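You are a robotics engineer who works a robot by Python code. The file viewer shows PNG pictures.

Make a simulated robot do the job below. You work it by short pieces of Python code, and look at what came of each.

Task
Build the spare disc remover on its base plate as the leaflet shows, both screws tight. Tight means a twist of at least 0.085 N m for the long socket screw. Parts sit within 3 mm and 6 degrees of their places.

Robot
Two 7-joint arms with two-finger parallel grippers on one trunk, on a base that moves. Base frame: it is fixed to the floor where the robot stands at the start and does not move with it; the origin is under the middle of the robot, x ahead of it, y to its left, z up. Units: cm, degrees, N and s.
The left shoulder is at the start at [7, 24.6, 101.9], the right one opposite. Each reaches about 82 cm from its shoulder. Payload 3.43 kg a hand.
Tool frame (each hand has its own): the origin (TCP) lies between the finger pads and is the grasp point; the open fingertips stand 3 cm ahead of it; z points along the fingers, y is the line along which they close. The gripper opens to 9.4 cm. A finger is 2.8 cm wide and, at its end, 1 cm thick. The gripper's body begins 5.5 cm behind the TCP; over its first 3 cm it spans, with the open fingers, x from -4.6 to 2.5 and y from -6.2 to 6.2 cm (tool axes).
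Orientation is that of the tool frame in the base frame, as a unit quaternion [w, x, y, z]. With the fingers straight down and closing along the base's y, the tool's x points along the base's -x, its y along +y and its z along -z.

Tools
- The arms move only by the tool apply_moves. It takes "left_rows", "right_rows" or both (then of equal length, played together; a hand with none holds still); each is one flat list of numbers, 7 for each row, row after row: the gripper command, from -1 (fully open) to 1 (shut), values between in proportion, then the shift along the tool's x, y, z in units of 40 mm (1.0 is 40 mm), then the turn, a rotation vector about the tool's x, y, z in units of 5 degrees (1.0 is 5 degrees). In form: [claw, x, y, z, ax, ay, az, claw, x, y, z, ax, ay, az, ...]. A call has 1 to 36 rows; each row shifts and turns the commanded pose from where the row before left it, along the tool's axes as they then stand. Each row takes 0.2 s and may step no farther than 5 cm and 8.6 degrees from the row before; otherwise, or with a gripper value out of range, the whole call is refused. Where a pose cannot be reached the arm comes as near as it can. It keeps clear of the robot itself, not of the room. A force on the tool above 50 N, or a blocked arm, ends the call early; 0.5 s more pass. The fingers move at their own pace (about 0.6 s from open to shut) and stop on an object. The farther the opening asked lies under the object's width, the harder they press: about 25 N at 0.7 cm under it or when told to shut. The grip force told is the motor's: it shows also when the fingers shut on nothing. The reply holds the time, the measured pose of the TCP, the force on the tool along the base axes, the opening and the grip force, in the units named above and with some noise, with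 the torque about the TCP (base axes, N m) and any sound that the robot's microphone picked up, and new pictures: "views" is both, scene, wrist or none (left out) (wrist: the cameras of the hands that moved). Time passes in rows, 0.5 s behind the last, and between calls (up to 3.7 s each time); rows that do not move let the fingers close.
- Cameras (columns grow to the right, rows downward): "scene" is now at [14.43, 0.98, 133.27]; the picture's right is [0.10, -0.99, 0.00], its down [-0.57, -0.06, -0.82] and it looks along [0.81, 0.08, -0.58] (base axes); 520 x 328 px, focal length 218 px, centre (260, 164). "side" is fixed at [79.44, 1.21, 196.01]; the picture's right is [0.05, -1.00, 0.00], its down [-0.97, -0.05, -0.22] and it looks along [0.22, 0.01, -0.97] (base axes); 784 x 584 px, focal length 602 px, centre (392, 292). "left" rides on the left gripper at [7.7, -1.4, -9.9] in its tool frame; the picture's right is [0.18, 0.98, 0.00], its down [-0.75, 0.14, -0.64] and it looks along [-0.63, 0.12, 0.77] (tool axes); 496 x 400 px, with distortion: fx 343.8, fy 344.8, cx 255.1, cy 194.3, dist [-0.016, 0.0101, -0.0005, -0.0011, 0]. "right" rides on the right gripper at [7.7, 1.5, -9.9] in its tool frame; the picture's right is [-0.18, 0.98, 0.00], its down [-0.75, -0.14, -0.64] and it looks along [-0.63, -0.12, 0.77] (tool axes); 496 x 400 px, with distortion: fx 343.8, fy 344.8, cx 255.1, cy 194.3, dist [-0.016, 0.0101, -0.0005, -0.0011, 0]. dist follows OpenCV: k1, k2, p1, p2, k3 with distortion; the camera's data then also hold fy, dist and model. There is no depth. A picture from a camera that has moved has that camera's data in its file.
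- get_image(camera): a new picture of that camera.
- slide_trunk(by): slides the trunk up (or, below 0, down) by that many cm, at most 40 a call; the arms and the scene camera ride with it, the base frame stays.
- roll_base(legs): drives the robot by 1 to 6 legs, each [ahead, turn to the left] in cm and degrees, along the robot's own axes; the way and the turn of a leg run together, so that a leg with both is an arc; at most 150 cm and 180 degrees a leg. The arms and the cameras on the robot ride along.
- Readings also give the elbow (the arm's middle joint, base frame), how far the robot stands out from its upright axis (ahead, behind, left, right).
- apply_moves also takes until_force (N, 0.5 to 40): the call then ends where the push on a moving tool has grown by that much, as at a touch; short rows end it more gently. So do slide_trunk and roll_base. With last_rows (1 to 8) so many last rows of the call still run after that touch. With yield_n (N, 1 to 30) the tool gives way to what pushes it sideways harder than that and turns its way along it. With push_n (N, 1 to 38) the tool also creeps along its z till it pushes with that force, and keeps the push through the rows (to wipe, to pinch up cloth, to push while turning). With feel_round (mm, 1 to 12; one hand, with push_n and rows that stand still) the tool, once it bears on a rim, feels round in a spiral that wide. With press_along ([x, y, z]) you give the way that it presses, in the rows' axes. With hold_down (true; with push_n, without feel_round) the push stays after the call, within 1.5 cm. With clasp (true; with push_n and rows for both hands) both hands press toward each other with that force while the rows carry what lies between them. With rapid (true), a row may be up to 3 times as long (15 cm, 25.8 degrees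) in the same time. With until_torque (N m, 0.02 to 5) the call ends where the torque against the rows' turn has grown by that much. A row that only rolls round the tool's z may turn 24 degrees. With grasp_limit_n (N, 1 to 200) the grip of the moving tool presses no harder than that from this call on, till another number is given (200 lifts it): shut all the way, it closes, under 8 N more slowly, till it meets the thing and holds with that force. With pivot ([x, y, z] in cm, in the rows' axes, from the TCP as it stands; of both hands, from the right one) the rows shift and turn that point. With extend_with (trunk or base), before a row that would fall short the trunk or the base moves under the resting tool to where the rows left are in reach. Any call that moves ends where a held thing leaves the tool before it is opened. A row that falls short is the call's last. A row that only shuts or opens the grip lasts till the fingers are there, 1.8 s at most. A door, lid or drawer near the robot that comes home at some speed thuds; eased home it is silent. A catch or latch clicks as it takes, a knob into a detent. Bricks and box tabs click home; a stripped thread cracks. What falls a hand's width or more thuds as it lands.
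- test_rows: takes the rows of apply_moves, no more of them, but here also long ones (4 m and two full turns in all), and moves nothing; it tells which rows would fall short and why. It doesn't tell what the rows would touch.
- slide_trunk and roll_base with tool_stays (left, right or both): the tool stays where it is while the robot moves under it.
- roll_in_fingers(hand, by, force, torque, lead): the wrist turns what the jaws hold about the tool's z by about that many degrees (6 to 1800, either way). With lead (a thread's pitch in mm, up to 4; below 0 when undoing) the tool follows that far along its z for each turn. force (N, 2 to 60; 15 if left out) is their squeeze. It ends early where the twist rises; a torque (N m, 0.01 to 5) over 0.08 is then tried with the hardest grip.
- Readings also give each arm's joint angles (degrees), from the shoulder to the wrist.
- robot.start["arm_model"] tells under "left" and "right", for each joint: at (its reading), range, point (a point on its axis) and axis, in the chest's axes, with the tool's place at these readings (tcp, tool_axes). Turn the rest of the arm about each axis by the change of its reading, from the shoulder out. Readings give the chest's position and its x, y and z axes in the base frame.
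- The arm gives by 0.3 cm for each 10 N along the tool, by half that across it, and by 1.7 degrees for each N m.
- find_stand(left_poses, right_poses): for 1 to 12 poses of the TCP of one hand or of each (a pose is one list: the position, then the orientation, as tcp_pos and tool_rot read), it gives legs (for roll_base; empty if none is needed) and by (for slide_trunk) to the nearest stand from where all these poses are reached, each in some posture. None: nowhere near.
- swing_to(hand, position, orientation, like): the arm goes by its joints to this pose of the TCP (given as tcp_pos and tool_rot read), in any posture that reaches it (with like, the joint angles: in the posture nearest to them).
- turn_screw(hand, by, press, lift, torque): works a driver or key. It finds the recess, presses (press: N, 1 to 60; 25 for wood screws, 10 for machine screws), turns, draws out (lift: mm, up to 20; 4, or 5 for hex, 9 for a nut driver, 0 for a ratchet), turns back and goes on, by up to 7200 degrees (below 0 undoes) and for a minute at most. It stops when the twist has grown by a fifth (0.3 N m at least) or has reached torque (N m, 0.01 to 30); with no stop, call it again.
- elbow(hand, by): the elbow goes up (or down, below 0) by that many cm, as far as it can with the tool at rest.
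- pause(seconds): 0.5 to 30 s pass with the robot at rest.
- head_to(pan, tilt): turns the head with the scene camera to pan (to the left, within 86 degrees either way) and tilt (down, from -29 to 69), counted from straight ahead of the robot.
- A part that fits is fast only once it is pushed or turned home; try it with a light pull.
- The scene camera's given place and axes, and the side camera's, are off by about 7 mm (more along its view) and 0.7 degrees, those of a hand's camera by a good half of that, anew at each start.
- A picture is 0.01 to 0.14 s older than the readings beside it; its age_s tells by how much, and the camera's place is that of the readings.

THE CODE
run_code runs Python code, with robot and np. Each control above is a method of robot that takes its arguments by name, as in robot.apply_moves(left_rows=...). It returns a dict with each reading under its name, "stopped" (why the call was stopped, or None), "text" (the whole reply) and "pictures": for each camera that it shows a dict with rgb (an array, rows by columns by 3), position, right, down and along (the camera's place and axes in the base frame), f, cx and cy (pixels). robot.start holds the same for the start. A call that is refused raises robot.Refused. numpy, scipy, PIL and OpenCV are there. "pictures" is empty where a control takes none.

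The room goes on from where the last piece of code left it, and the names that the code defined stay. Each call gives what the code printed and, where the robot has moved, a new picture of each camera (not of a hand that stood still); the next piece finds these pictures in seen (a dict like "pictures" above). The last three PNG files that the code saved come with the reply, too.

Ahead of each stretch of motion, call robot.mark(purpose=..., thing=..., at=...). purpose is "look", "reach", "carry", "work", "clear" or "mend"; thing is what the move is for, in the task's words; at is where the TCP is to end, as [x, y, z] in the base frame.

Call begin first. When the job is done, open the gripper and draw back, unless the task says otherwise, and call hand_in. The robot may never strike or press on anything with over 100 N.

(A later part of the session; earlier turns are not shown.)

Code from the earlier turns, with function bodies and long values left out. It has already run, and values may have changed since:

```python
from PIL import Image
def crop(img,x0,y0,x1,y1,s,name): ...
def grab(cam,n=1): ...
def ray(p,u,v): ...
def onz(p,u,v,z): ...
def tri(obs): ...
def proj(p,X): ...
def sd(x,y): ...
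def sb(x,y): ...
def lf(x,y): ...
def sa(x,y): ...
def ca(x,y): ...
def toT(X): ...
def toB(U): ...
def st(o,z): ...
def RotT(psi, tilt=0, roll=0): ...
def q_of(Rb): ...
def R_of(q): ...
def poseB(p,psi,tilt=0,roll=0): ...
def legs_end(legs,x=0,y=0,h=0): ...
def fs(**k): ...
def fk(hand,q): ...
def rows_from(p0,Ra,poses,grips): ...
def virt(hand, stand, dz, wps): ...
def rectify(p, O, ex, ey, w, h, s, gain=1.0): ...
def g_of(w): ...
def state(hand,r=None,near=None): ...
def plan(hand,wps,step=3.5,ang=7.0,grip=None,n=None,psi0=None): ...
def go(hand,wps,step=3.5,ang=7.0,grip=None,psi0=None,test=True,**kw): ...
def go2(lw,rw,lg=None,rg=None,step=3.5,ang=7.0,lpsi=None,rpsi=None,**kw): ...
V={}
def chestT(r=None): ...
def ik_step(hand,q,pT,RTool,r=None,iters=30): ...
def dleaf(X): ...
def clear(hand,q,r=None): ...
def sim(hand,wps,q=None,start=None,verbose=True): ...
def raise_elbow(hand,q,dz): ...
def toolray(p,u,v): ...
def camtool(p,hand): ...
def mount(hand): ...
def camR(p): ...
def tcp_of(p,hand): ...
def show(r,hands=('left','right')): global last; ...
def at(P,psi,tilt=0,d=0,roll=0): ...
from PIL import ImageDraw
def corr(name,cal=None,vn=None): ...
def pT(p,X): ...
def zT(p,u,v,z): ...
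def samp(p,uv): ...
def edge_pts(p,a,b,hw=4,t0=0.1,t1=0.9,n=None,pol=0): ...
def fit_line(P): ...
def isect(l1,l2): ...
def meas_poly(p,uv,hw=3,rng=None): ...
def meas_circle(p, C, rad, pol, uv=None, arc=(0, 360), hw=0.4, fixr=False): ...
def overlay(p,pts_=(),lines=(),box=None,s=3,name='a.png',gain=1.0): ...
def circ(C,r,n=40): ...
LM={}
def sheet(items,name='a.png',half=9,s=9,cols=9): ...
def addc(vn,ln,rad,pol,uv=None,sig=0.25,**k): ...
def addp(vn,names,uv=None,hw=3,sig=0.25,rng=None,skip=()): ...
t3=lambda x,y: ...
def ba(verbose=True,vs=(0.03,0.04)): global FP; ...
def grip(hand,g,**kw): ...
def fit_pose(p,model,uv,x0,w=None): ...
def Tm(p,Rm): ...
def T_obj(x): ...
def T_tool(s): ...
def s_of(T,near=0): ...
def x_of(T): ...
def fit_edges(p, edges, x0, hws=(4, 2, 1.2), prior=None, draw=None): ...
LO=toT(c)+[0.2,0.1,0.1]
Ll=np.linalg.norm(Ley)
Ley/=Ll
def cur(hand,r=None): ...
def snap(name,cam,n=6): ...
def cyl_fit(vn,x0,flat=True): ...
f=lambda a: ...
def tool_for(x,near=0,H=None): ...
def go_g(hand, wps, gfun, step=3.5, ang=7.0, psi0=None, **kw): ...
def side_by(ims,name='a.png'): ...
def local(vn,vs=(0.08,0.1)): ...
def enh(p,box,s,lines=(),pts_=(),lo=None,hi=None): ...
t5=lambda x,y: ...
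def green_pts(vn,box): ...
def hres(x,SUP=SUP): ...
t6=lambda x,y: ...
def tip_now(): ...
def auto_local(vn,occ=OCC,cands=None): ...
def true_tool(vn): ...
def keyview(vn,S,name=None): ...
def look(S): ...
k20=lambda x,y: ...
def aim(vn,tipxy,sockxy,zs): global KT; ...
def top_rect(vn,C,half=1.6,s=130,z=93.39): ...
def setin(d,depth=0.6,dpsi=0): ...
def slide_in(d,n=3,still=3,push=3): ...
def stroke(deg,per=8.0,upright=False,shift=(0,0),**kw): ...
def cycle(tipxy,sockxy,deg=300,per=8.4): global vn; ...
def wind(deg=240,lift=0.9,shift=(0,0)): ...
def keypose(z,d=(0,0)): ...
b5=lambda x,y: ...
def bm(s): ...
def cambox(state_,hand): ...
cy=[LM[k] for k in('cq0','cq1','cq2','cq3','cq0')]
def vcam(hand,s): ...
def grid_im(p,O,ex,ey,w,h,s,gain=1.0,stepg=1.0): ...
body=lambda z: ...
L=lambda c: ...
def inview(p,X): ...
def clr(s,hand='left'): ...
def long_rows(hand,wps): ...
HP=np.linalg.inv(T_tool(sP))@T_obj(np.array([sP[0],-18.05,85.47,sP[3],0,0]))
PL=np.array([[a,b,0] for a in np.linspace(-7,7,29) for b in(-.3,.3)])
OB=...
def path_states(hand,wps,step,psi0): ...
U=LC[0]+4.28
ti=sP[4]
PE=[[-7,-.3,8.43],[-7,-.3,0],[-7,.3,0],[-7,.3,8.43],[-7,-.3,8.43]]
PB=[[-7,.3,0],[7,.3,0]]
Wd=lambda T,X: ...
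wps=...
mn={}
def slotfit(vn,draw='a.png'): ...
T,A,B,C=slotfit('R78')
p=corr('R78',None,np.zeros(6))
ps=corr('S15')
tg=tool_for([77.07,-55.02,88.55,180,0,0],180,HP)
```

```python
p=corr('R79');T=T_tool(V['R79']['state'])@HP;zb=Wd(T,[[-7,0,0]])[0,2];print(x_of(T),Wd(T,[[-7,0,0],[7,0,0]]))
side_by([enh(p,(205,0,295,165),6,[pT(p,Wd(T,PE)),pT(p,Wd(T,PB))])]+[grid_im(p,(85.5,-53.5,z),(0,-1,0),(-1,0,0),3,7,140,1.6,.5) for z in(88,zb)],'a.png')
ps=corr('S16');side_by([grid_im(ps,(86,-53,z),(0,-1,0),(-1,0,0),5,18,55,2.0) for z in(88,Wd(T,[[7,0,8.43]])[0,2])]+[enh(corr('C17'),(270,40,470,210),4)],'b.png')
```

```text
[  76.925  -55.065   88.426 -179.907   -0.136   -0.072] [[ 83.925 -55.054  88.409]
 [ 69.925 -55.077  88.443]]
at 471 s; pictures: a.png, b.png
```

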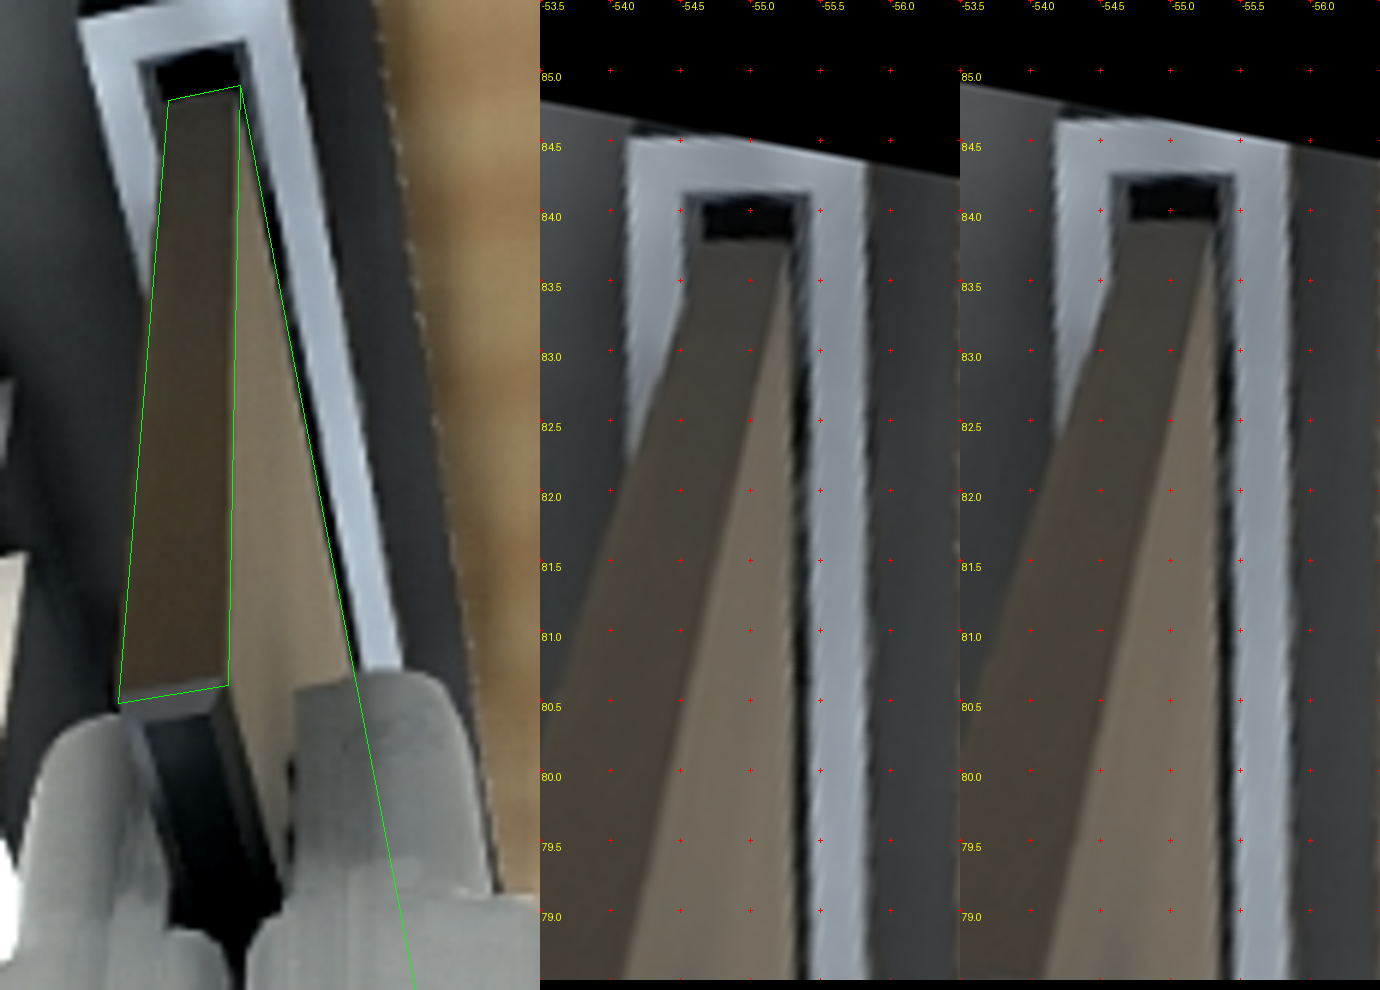

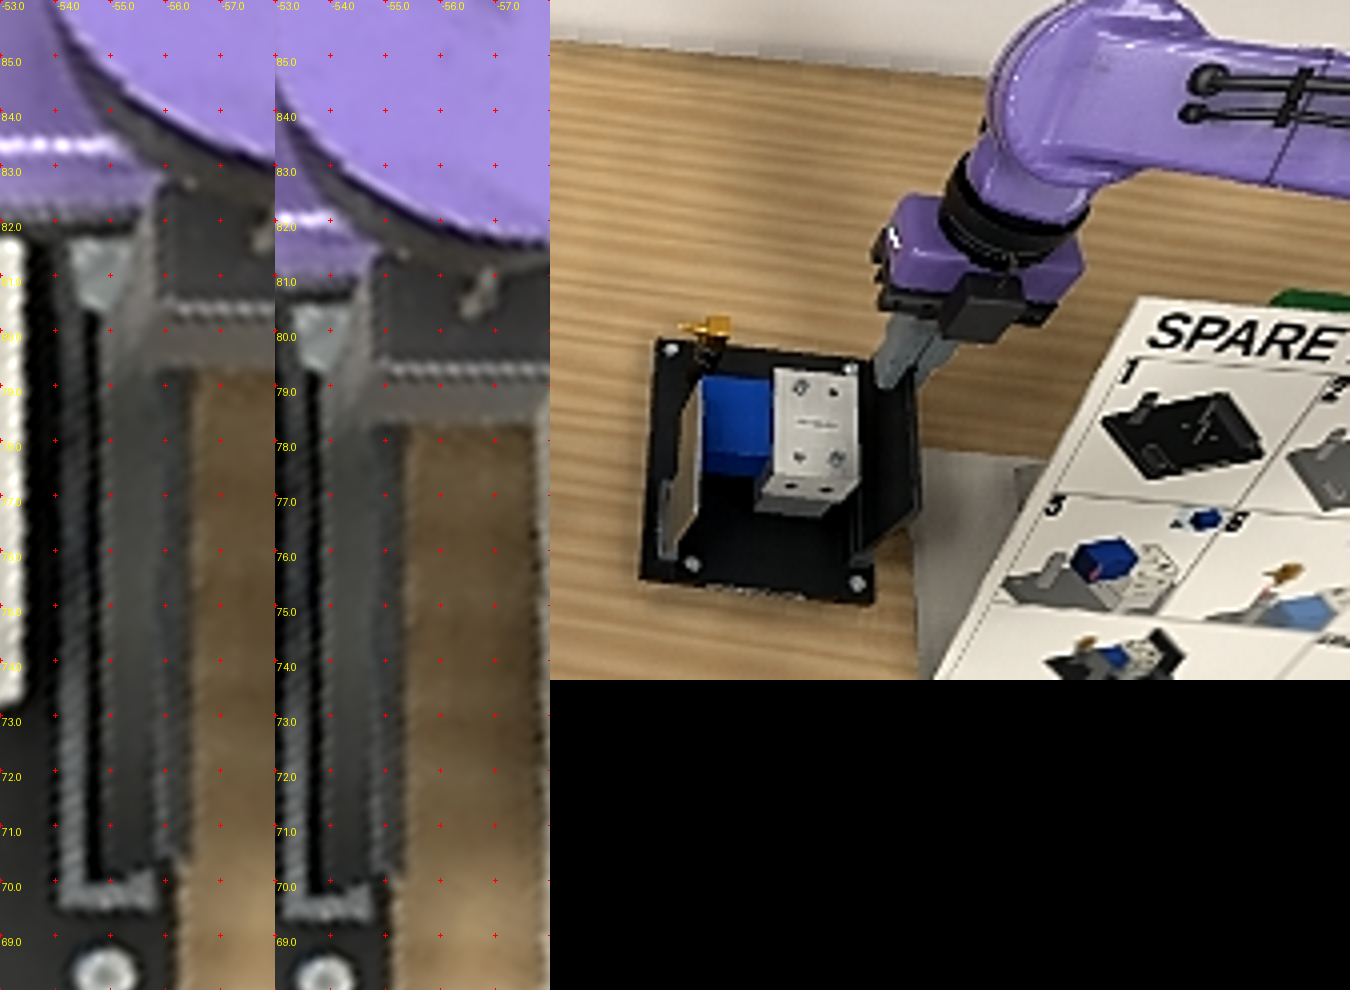

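```python
s=state('right',near=180);u_,v_=s[0]+0.03,s[1]+0.055
r=go('right',[(u_,v_,s[2]-0.25,s[3]-0.15,s[4]-0.1,s[5]),(u_,v_,95.2,s[3]-0.15,s[4]-0.1,s[5])],step=0.22,psi0=180,until_force=7)
snap('R80','right',8);snap('S17','side',8);snap('C18','scene',4)
p=corr('R80');T=T_tool(V['R80']['state'])@HP;print(x_of(T),Wd(T,[[-7,0,0],[7,0,0]]))
side_by([enh(p,(205,0,295,165),5,[pT(p,Wd(T,PE))]),enh(corr('C18'),(270,40,470,210),4)],'a.png')
```

```text
t 473.9 stopped: None chest z 120.11
  right cam-pose [ 81.318 -55.032  95.357 179.975   7.017  -0.301] read [ 81.255 -55.073  95.35 ] F [-1.722  0.293 -1.2  ] M [ 0.033 -0.022  0.01 ] w 0.56 g 25.6
     q [121.0, 49.2, 44.0, 113.9, -50.2, -79.4, -105.5] elbow [ 63.736 -77.736 128.85 ] {'upper': 15.1, 'fore': 1.8, 'body': 4.2, 'cam': 14.4}
  extra {"right joints allow a turn about the tool's z of": [340.0, -70.0]}
[ 77.012 -55.011  86.311 179.969  -0.162  -0.051] [[ 84.012 -55.014  86.292]
 [ 70.012 -55.007  86.331]]
at 474 s; pictures: scene, right, side, a.png
```

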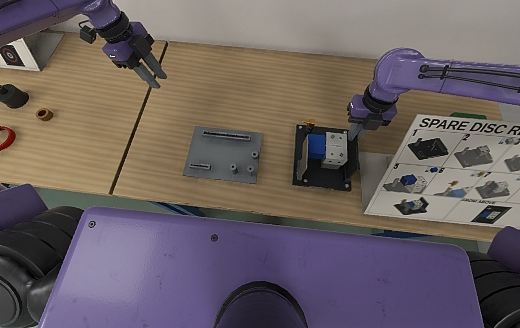

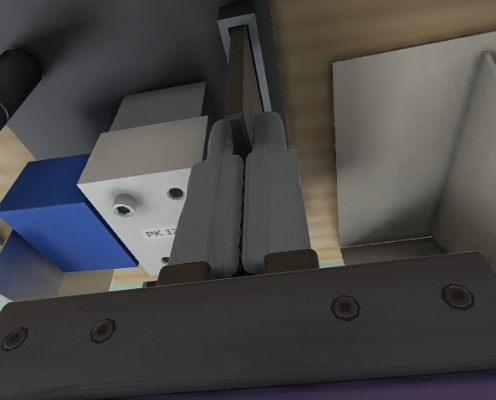

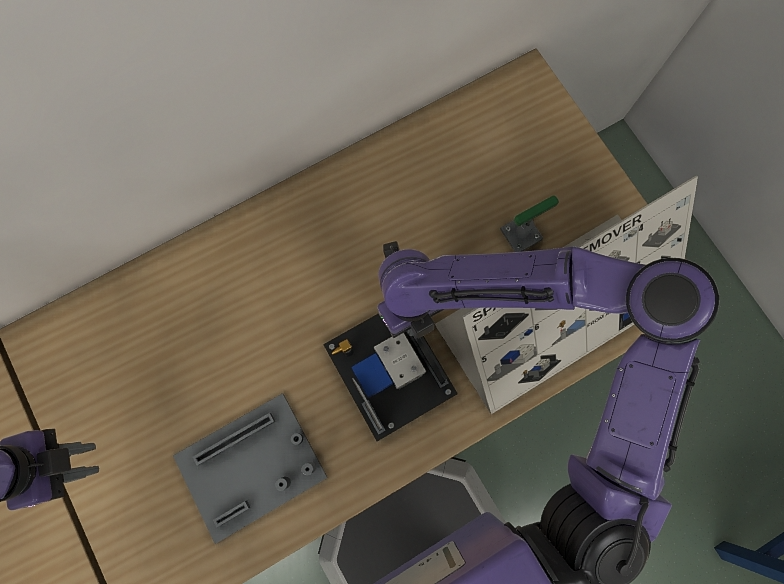

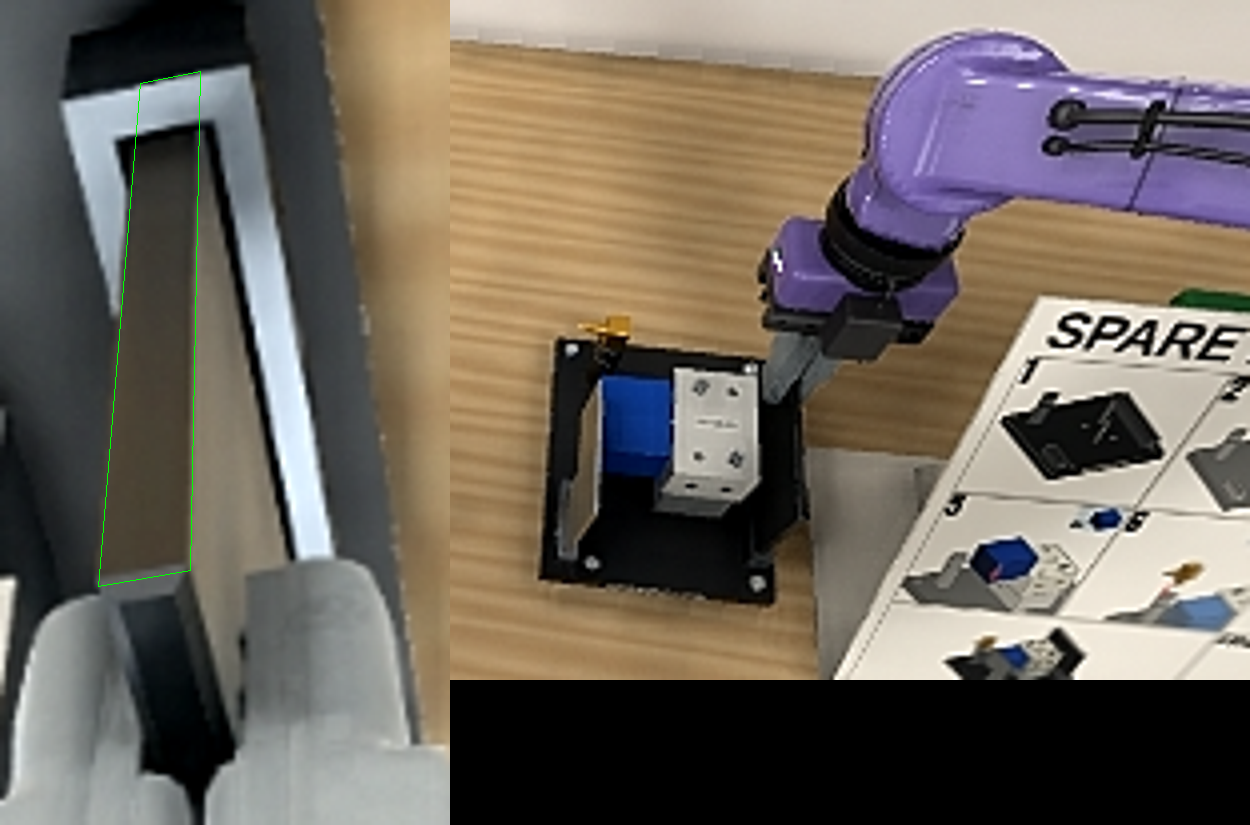

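```python
s=state('right',near=180)
robot.mark(purpose='work',thing='black plate',at=list(toB([s[0],s[1],95.3])))
r=go('right',[(s[0]-0.03,s[1],s[2]-0.8,s[3],s[4],s[5])],step=0.15,psi0=180,until_force=15)
snap('R81','right',8)
p=corr('R81');T=T_tool(V['R81']['state'])@HP;print(x_of(T))
side_by([enh(corr(n),(205,0,295,165),5) for n in('R80','R81')],'a.png')
```

```text
t 475.8 stopped: stopped in row 7 (right hand): the force on the tool changed by as much as was asked; the commanded pose now lies on the row's line, as far along as the tool got chest z 120.08
  right cam-pose [  81.315  -55.046   95.383 -179.99     6.771   -0.318] read [ 81.247 -55.068  95.34 ] F [-0.7    0.938 -0.6  ] M [ 0.034 -0.13  -0.02 ] w 0.56 g 25.5
     q [121.3, 49.2, 43.8, 114.1, -50.4, -79.0, -105.6] elbow [ 63.835 -78.041 128.68 ] {'upper': 15.2, 'fore': 1.8, 'body': 4.2, 'cam': 14.3}
  extra {"right joints allow a turn about the tool's z of": [330.0, -70.0], 'stopped in row 7 (right hand)': "the force on the tool changed by as much as was asked; the commanded pose now lies on the row's line, as far along as the tool got"}
[  77.047  -55.023   86.319 -179.998    0.084   -0.069]
at 476 s; pictures: scene, side, a.png
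```

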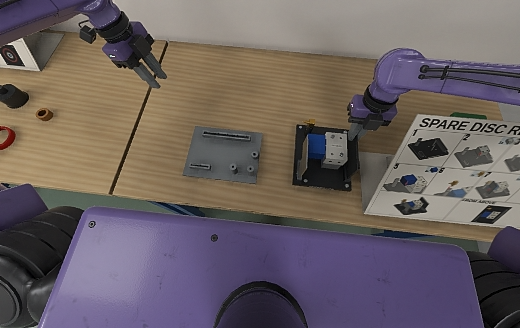

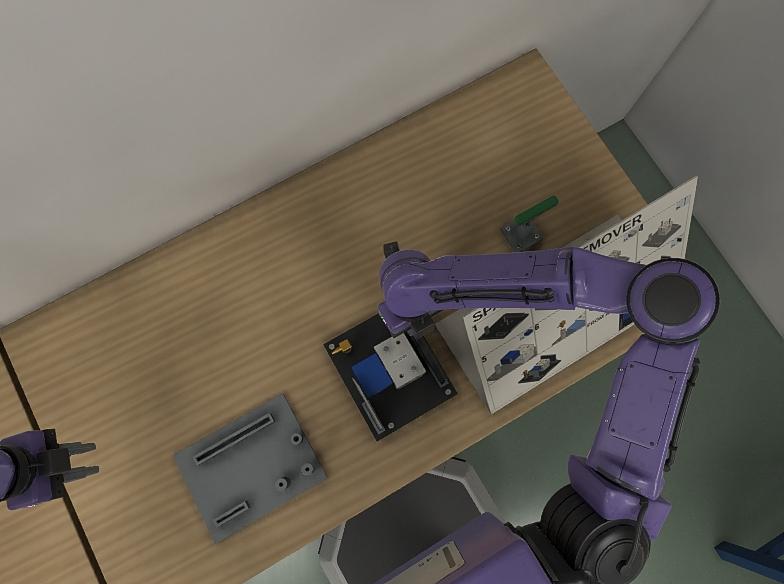

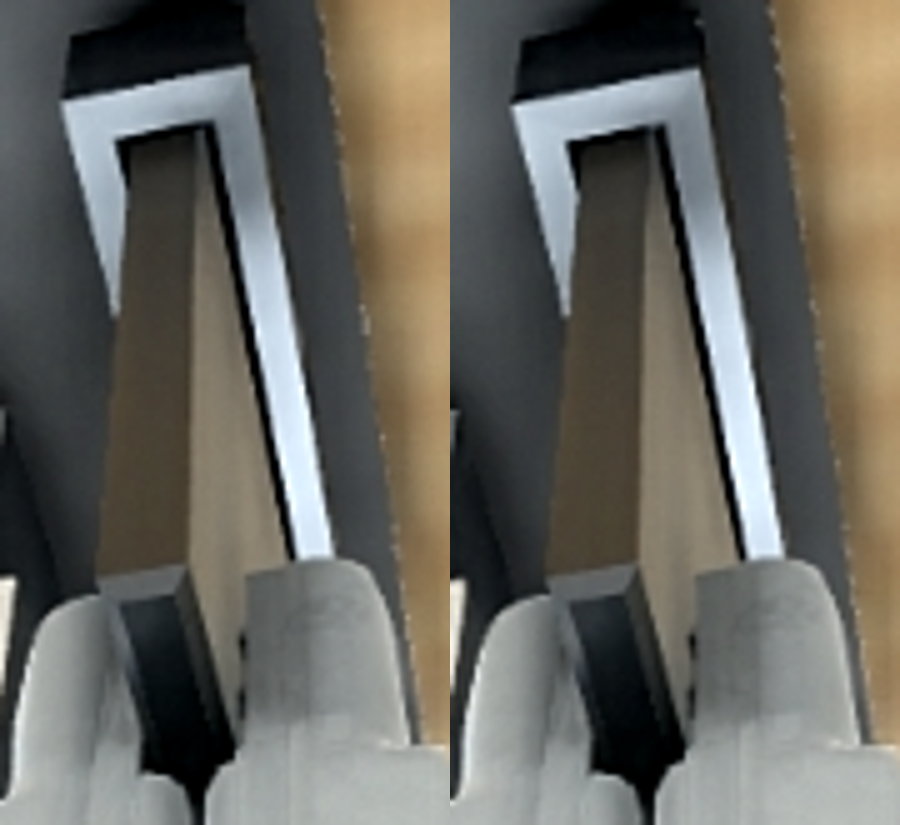

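```python
s=state('right',near=180);fin=(93,-61,103,155,14)
wps=[(s[0]+1.0,s[1]-0.03,98.9,180,7),(87,-56,101.8,175,9),fin]
sim('right',wps,start=s);print([clr(w,'right') for w in wps])
robot.mark(purpose='clear',thing='black plate',at=list(toB(fin[:3])))
r=grip('right',g_of(1.35))
r=go_g('right',wps,lambda P:-1.0 if P[2]>99.3 else g_of(1.35),step=2.0,psi0=180)
snap('R82','right',10);snap('S18','side',10);snap('C19','scene',8)
overlay(V['R82'],s=2.5,name='a.png',gain=1.3)
side_by([grid_im(corr('S18'),(88,-38,94.7),(0,-1,0),(-1,0,0),20,22,35,1.8),enh(corr('C19'),(280,105,370,200),8)],'b.png')
Image.fromarray(rectify(corr('R1'),LO+Ley*19,(0,-1,0),Ley,42,Ll-19,36,1.1)).save('c.png')
```

```text
(np.float64(82.3149377835984), np.float64(-55.075541428982575), 98.9, 180, 7) q [ 125.   49.   45.  112.  -44.  -84. -106.] elbow [ 63.3 -77.8 130.3] {'upper': 16.6, 'fore': 4.8, 'body': 3.3, 'cam': 14.2} min 3.3 err 0.0000
(87, -56, 101.8, 175, 9) q [ 124.   44.   47.   99.  -34.  -91. -107.] elbow [ 64.8 -75.9 131.1] {'upper': 16.4, 'fore': 9.1, 'body': 6.9, 'cam': 18.6} min 4.3 err 0.0000
(93, -61, 103, 155, 14) q [ 120.   40.   45.   77.  -20.  -98. -103.] elbow [ 66.7 -74.2 130.1] {'upper': 14.6, 'fore': 11.0, 'body': 11.3, 'cam': 23.8} min 7.8 err 0.0000
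[{'body': np.float64(3.0), 'wrist': np.float64(3.7), 'cam': np.float64(14.2)}, {'body': np.float64(7.0), 'wrist': np.float64(7.8), 'cam': np.float64(18.5)}, {'body': np.float64(11.4), 'wrist': np.float64(14.1), 'cam': np.float64(23.7)}]
t 476.5 stopped: None chest z 120.11
  right cam-pose [ 81.306 -54.951  95.297 179.938   6.7     0.218] read [ 81.271 -54.976  95.22 ] F [0.  0.  0.2] M [ 0.028  0.006 -0.01 ] w 1.37 g 0.0
     q [121.4, 48.9, 43.5, 114.3, -50.9, -78.9, -105.0] elbow [ 63.89  -77.957 128.87 ] {'upper': 15.2, 'fore': 1.7, 'body': 4.2, 'cam': 14.3}
  extra {'left_mean force': [0.36, 0.08, 0.01], 'right_mean force': [-0.29, 0.15, 0.36], "right joints allow a turn about the tool's z of": [330.0, -70.0]}
t 478.9 stopped: None chest z 120.04
  right cam-pose [ 93.093 -61.119 102.907 155.075  14.262  -0.375] read [ 92.998 -61.148 102.88 ] F [ 0.115 -0.554 -0.3  ] M [-0.014 -0.003  0.01 ] w 9.39 g 0.1
     q [119.9, 39.6, 44.5, 77.1, -19.8, -98.3, -103.0] elbow [ 66.854 -74.556 129.69 ] {'upper': 14.5, 'fore': 10.9, 'body': 11.4, 'cam': 23.9}
  extra {"right joints allow a turn about the tool's z of": [320.0, -120.0]}
at 479 s; pictures: scene, right, side, a.png, b.png, c.png
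```

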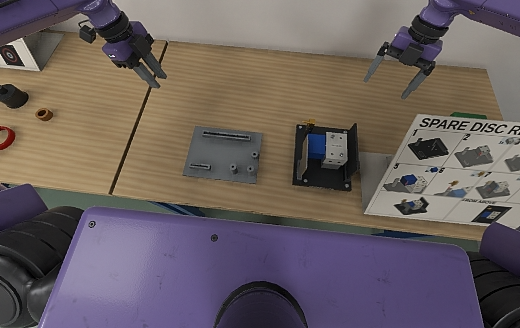

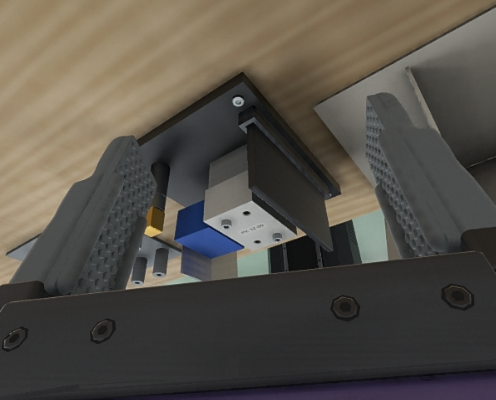

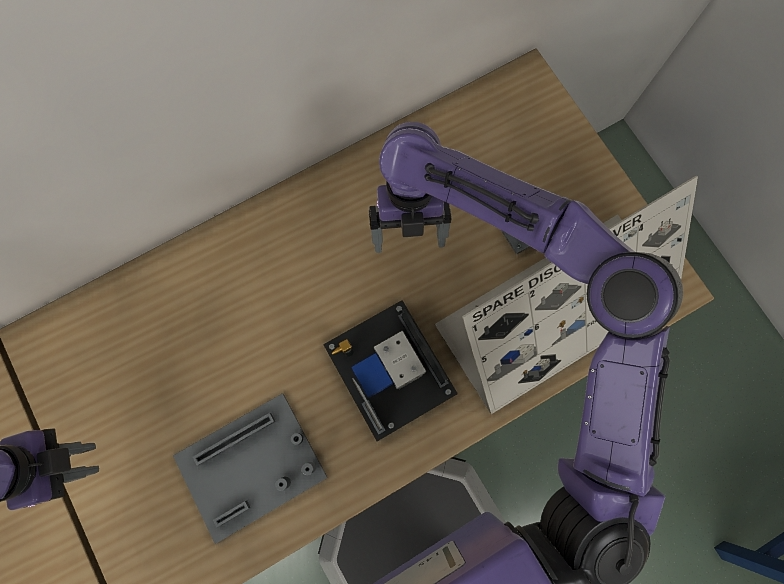

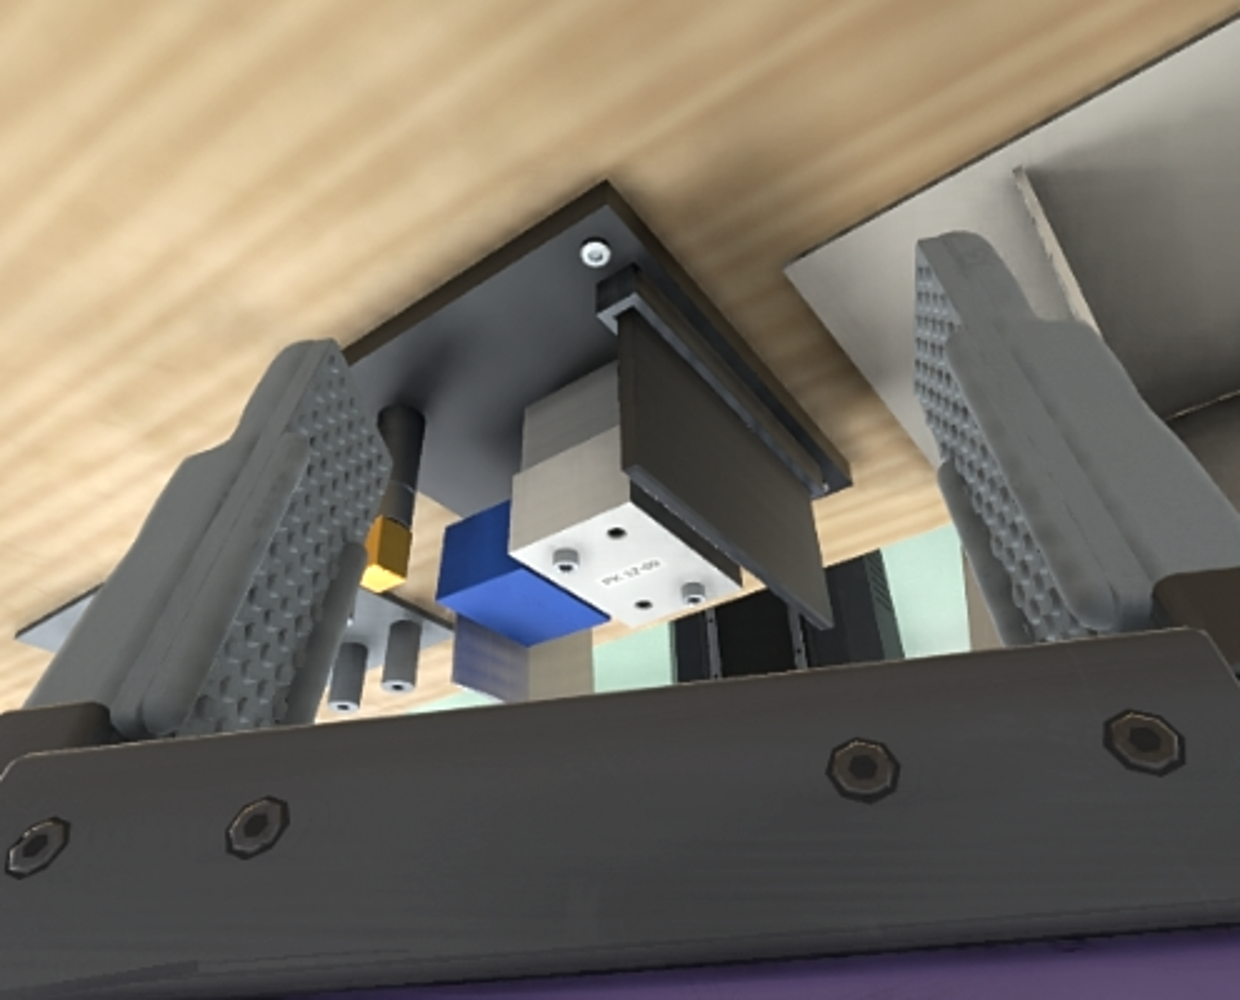

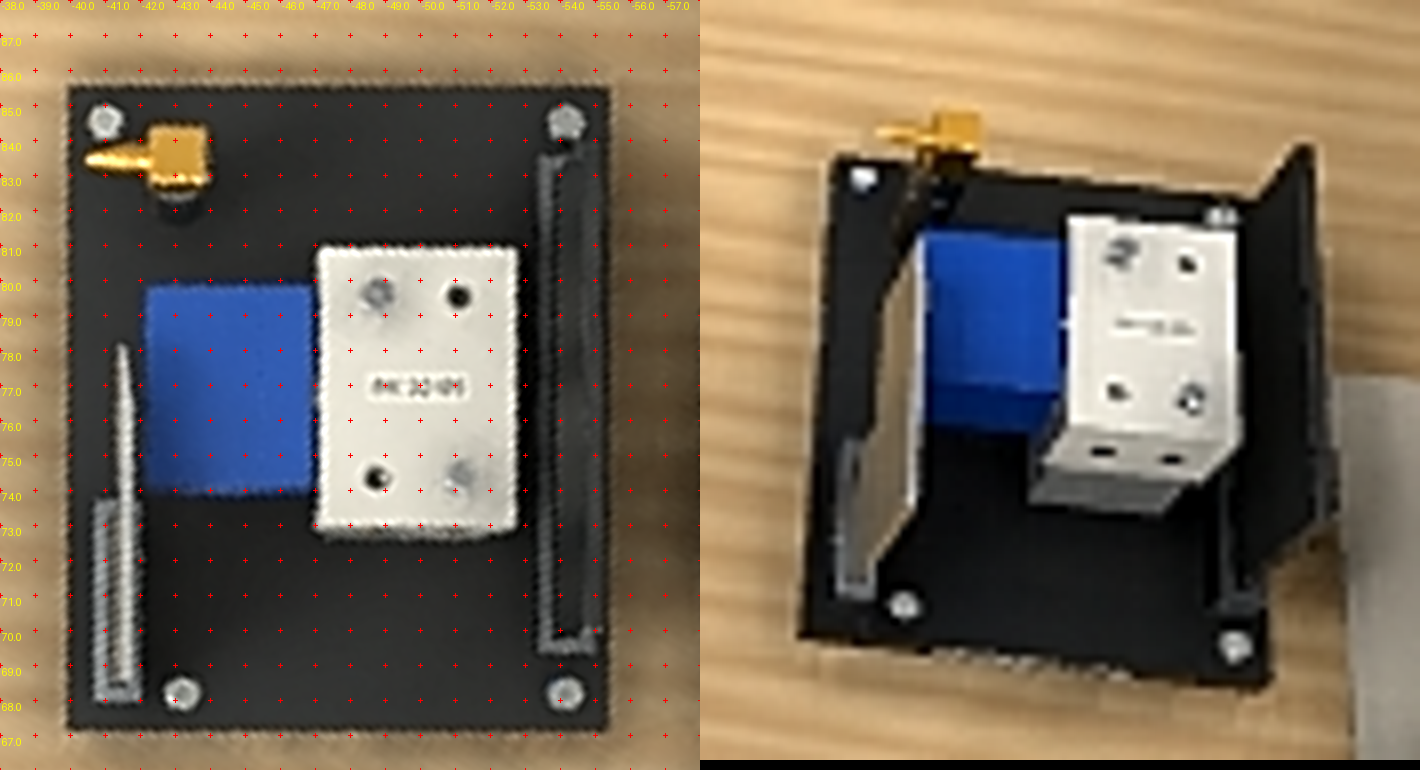

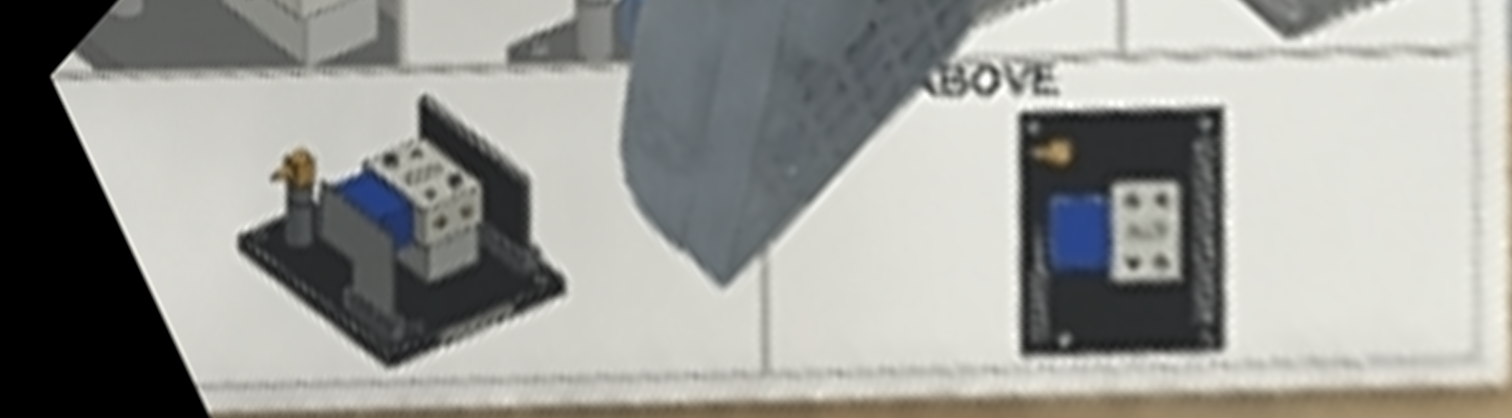

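```python
def leafim(vn,a0,b0,w,h,s,g=1.15):
    return Image.fromarray(rectify(corr(vn),LO+Ley*b0+np.array([0,-a0,0]),(0,-1,0),Ley,w,h,s,g))
Xc=np.array([LO+Ley*25.5+[0,-11,0]])
for k,v in V.items():
    p=corr(k);q=pT(p,Xc)[0];d=(toB(Xc[0])-p['position'])@p['along']
    if v['cam'] in('left','right') and d>0 and 0<q[0]<496 and 0<q[1]<290: print(k,np.round(q),round(d,1))
    if v['cam']=='scene': print(k,np.round(q),round(d,1),end='; ')
leafim('R1',6,21,11,9,120).save('a.png');leafim('R2',6,21,11,9,120).save('b.png');leafim('R1',27,21,8,8.5,120).save('c.png')
```

```text
R1 [414.  50.] 50.0
C2 [407. 172.] 60.1; C3 [412. 206.] 56.8; C0 [344. 145.] 85.7; L7 [ 82. 248.] 33.2
L14 [116. 219.] 35.1
C4 [412. 206.] 56.7; C5 [412. 206.] 56.7; L19 [ 70. 229.] 36.2
C6 [412. 206.] 56.8; C7 [412. 206.] 56.8; C8 [412. 206.] 56.7; R19 [ 76. 233.] 36.9
R22 [ 77. 235.] 36.8
R26 [ 79. 235.] 37.0
R31 [495. 131.] 29.8
R33 [293. 251.] 38.7
R34 [494. 132.] 29.9
R36 [293. 251.] 38.6
R37 [493. 135.] 30.0
R39 [293. 251.] 38.7
R40 [492. 135.] 29.9
R42 [292. 253.] 38.6
R43 [492. 138.] 29.9
R46 [291. 251.] 38.7
R49 [228. 254.] 38.7
R52 [ 39. 168.] 31.3
C9 [412. 206.] 56.9; C10 [412. 206.] 56.9; C11 [412. 206.] 56.9; C12 [412. 206.] 56.9; C13 [412. 206.] 56.9; C14 [412. 206.] 56.9; C15 [412. 206.] 57.0; R78 [457. 229.] 30.8
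C16 [412. 206.] 56.8; R79 [470. 242.] 28.6
C17 [412. 206.] 56.8; R80 [482. 264.] 27.2
C18 [412. 206.] 56.9; R81 [482. 265.] 27.2
R82 [484. 188.] 35.9
C19 [412. 206.] 56.8;
at 479 s; pictures: a.png, b.png, c.png
```

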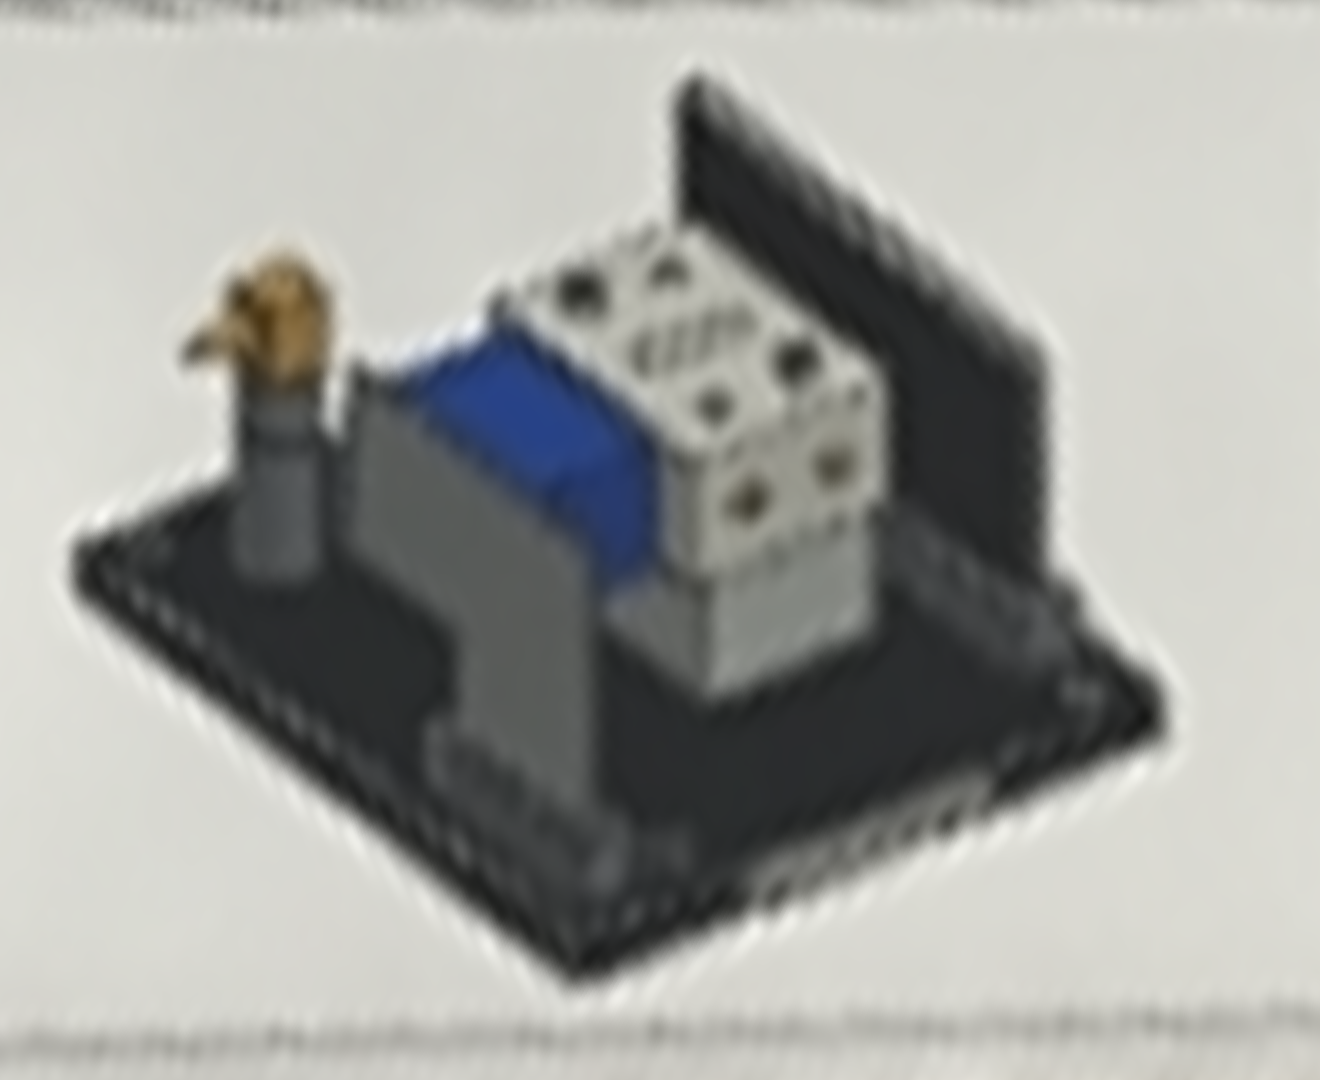

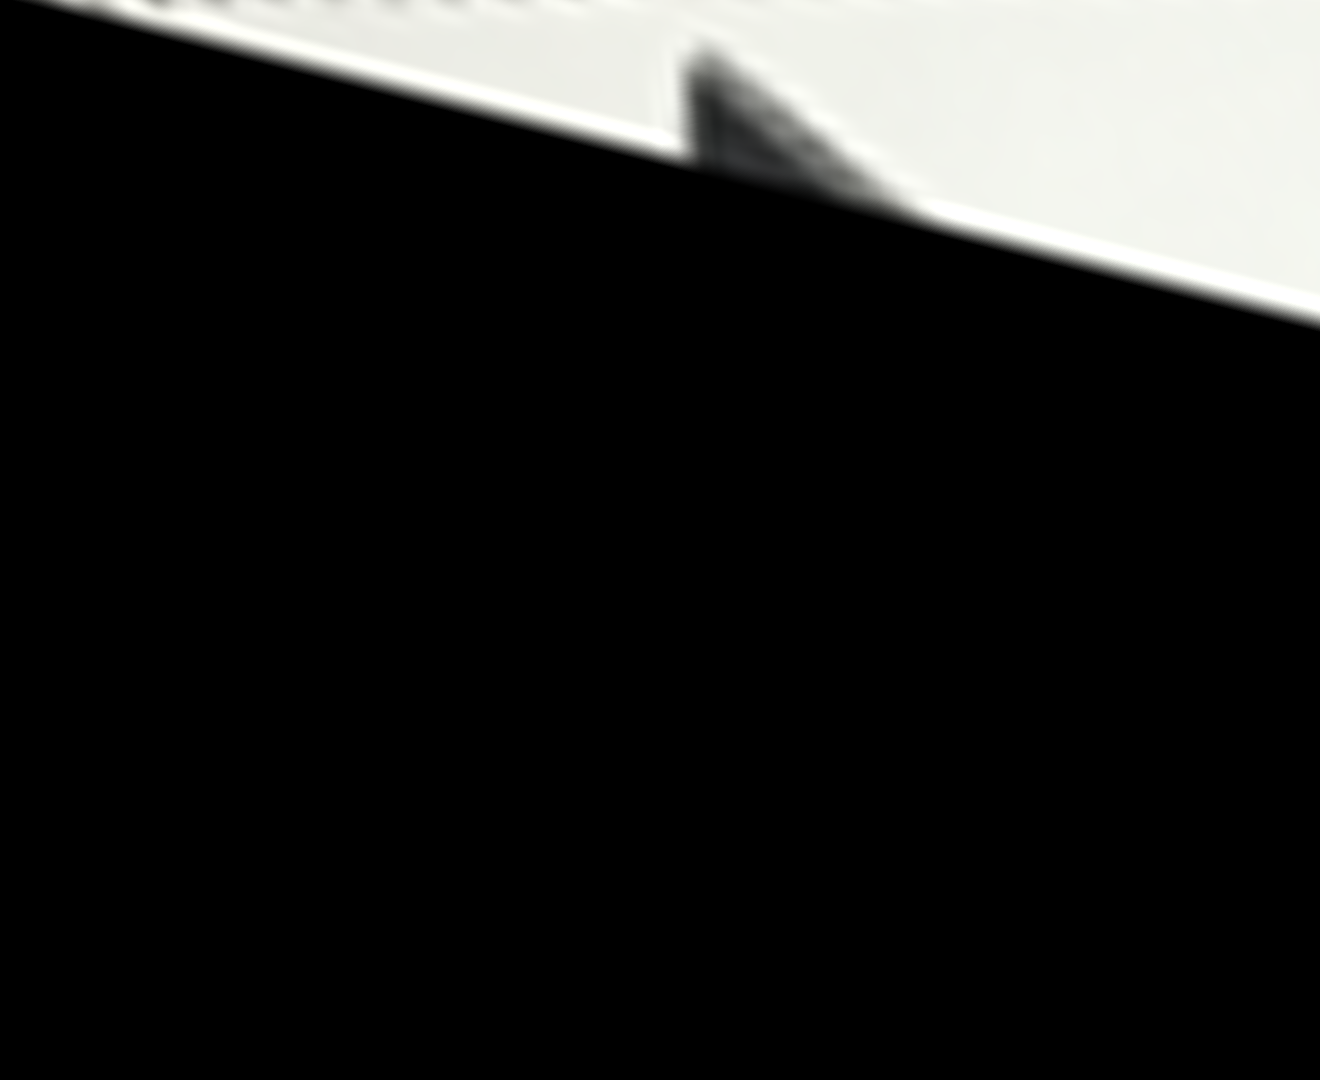

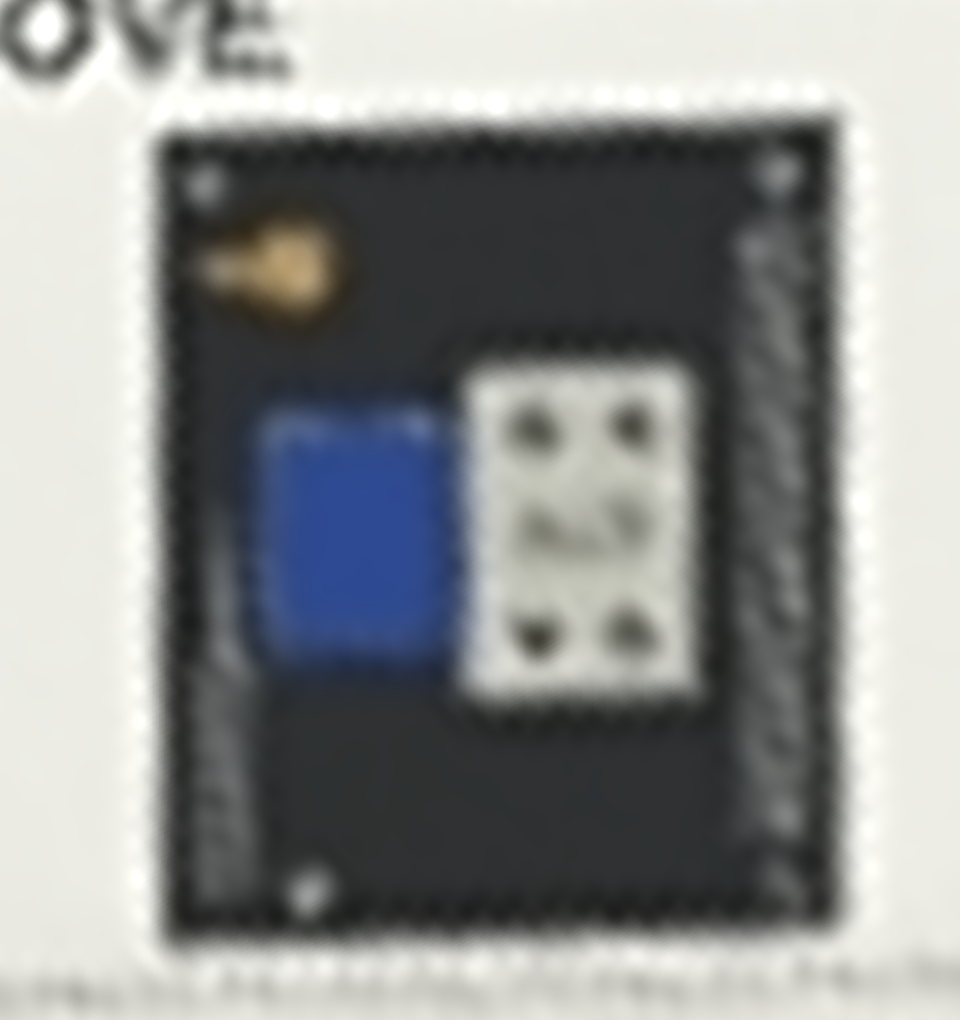

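```python
P3=np.array([(87.04,-39.67,86.41),(67.1,-39.68,85.3),(67.07,-56.44,86.41),(73,-47.25,93.39),(73,-52.88,93.39),(81.1,-47.25,93.39),(73.02,-47.62,86.41),(74.42,-48.84,93.39),(79.62,-51.25,93.39),(73,-47.25,89.95),(83.66,-43.06,86.41),(72.98,-52.47,86.41)])
P2=np.array([(72,540),(575,990),(1163,692),(700,455),(885,377),(500,290),(712,700),(715,405),(668,270),(700,580),(277,560),(872,628)],float)
Aff=np.linalg.lstsq(np.c_[P3,np.ones(len(P3))],P2,rcond=None)[0];fa=lambda X:np.c_[np.array(X,float),np.ones(len(X))]@Aff
print(Aff[:3],np.abs(fa(P3)-P2).max())
def boxl(a,b):
    (x0,y0,z0),(x1,y1,z1)=a,b;r=lambda z:[(x0,y0,z),(x1,y0,z),(x1,y1,z),(x0,y1,z),(x0,y0,z)]
    return [r(z0),r(z1)]+[[(x,y,z0),(x,y,z1)] for x in(x0,x1) for y in(y0,y1)]
MODEL=boxl((74.17,-47.0,89.9),(79.97,-42.22,93.45))+boxl((70.06,-55.3,86.35),(84.06,-54.7,94.75))+boxl((82.87,-43.85,92),(84.45,-42.27,94.17))+[[(68.55,-41.245,86.35),(68.55,-41.245,96.15),(78.05,-41.245,96.15),(78.05,-41.245,90.65),(73.55,-41.245,90.65),(73.55,-41.245,86.35)],cy]
im=leafim('R1',6,21,11,9,120);d=ImageDraw.Draw(im)
for L_ in MODEL: d.line([tuple(q) for q in fa(L_)],fill=(0,255,0))
im.save('a.png')
auto_local('R82',np.array([[0,300],[496,250],[496,400],[0,400]],np.float32),[('k1',.33,1,.6),('k3',.33,1,.6),('bBR',.49,-1,.4)])
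p=corr('R82');side_by([enh(p,(130,70,350,290),5,[pT(p,L_) for L_ in MODEL])],'b.png')
a=V['S0']['rgb'].astype(float);b=V['S18']['rgb'].astype(float)
Image.fromarray(np.clip((a+b)/2*1.4,0,255).astype(np.uint8)).resize((1372,1022),Image.BICUBIC).save('c.png')
```

```text
[[-25.265 -20.332]
 [-34.706  15.241]
 [  0.72  -36.023]] 8.244457769861583
   k3 [ 0.101 -0.048] 0.313
   bBR [ 0.062 -0.085] 0.495
local R82 [-0.006  0.045  0.018 -0.036  0.004 -0.041] rms 0.5527771854283227
at 479 s; pictures: a.png, b.png, c.png
```

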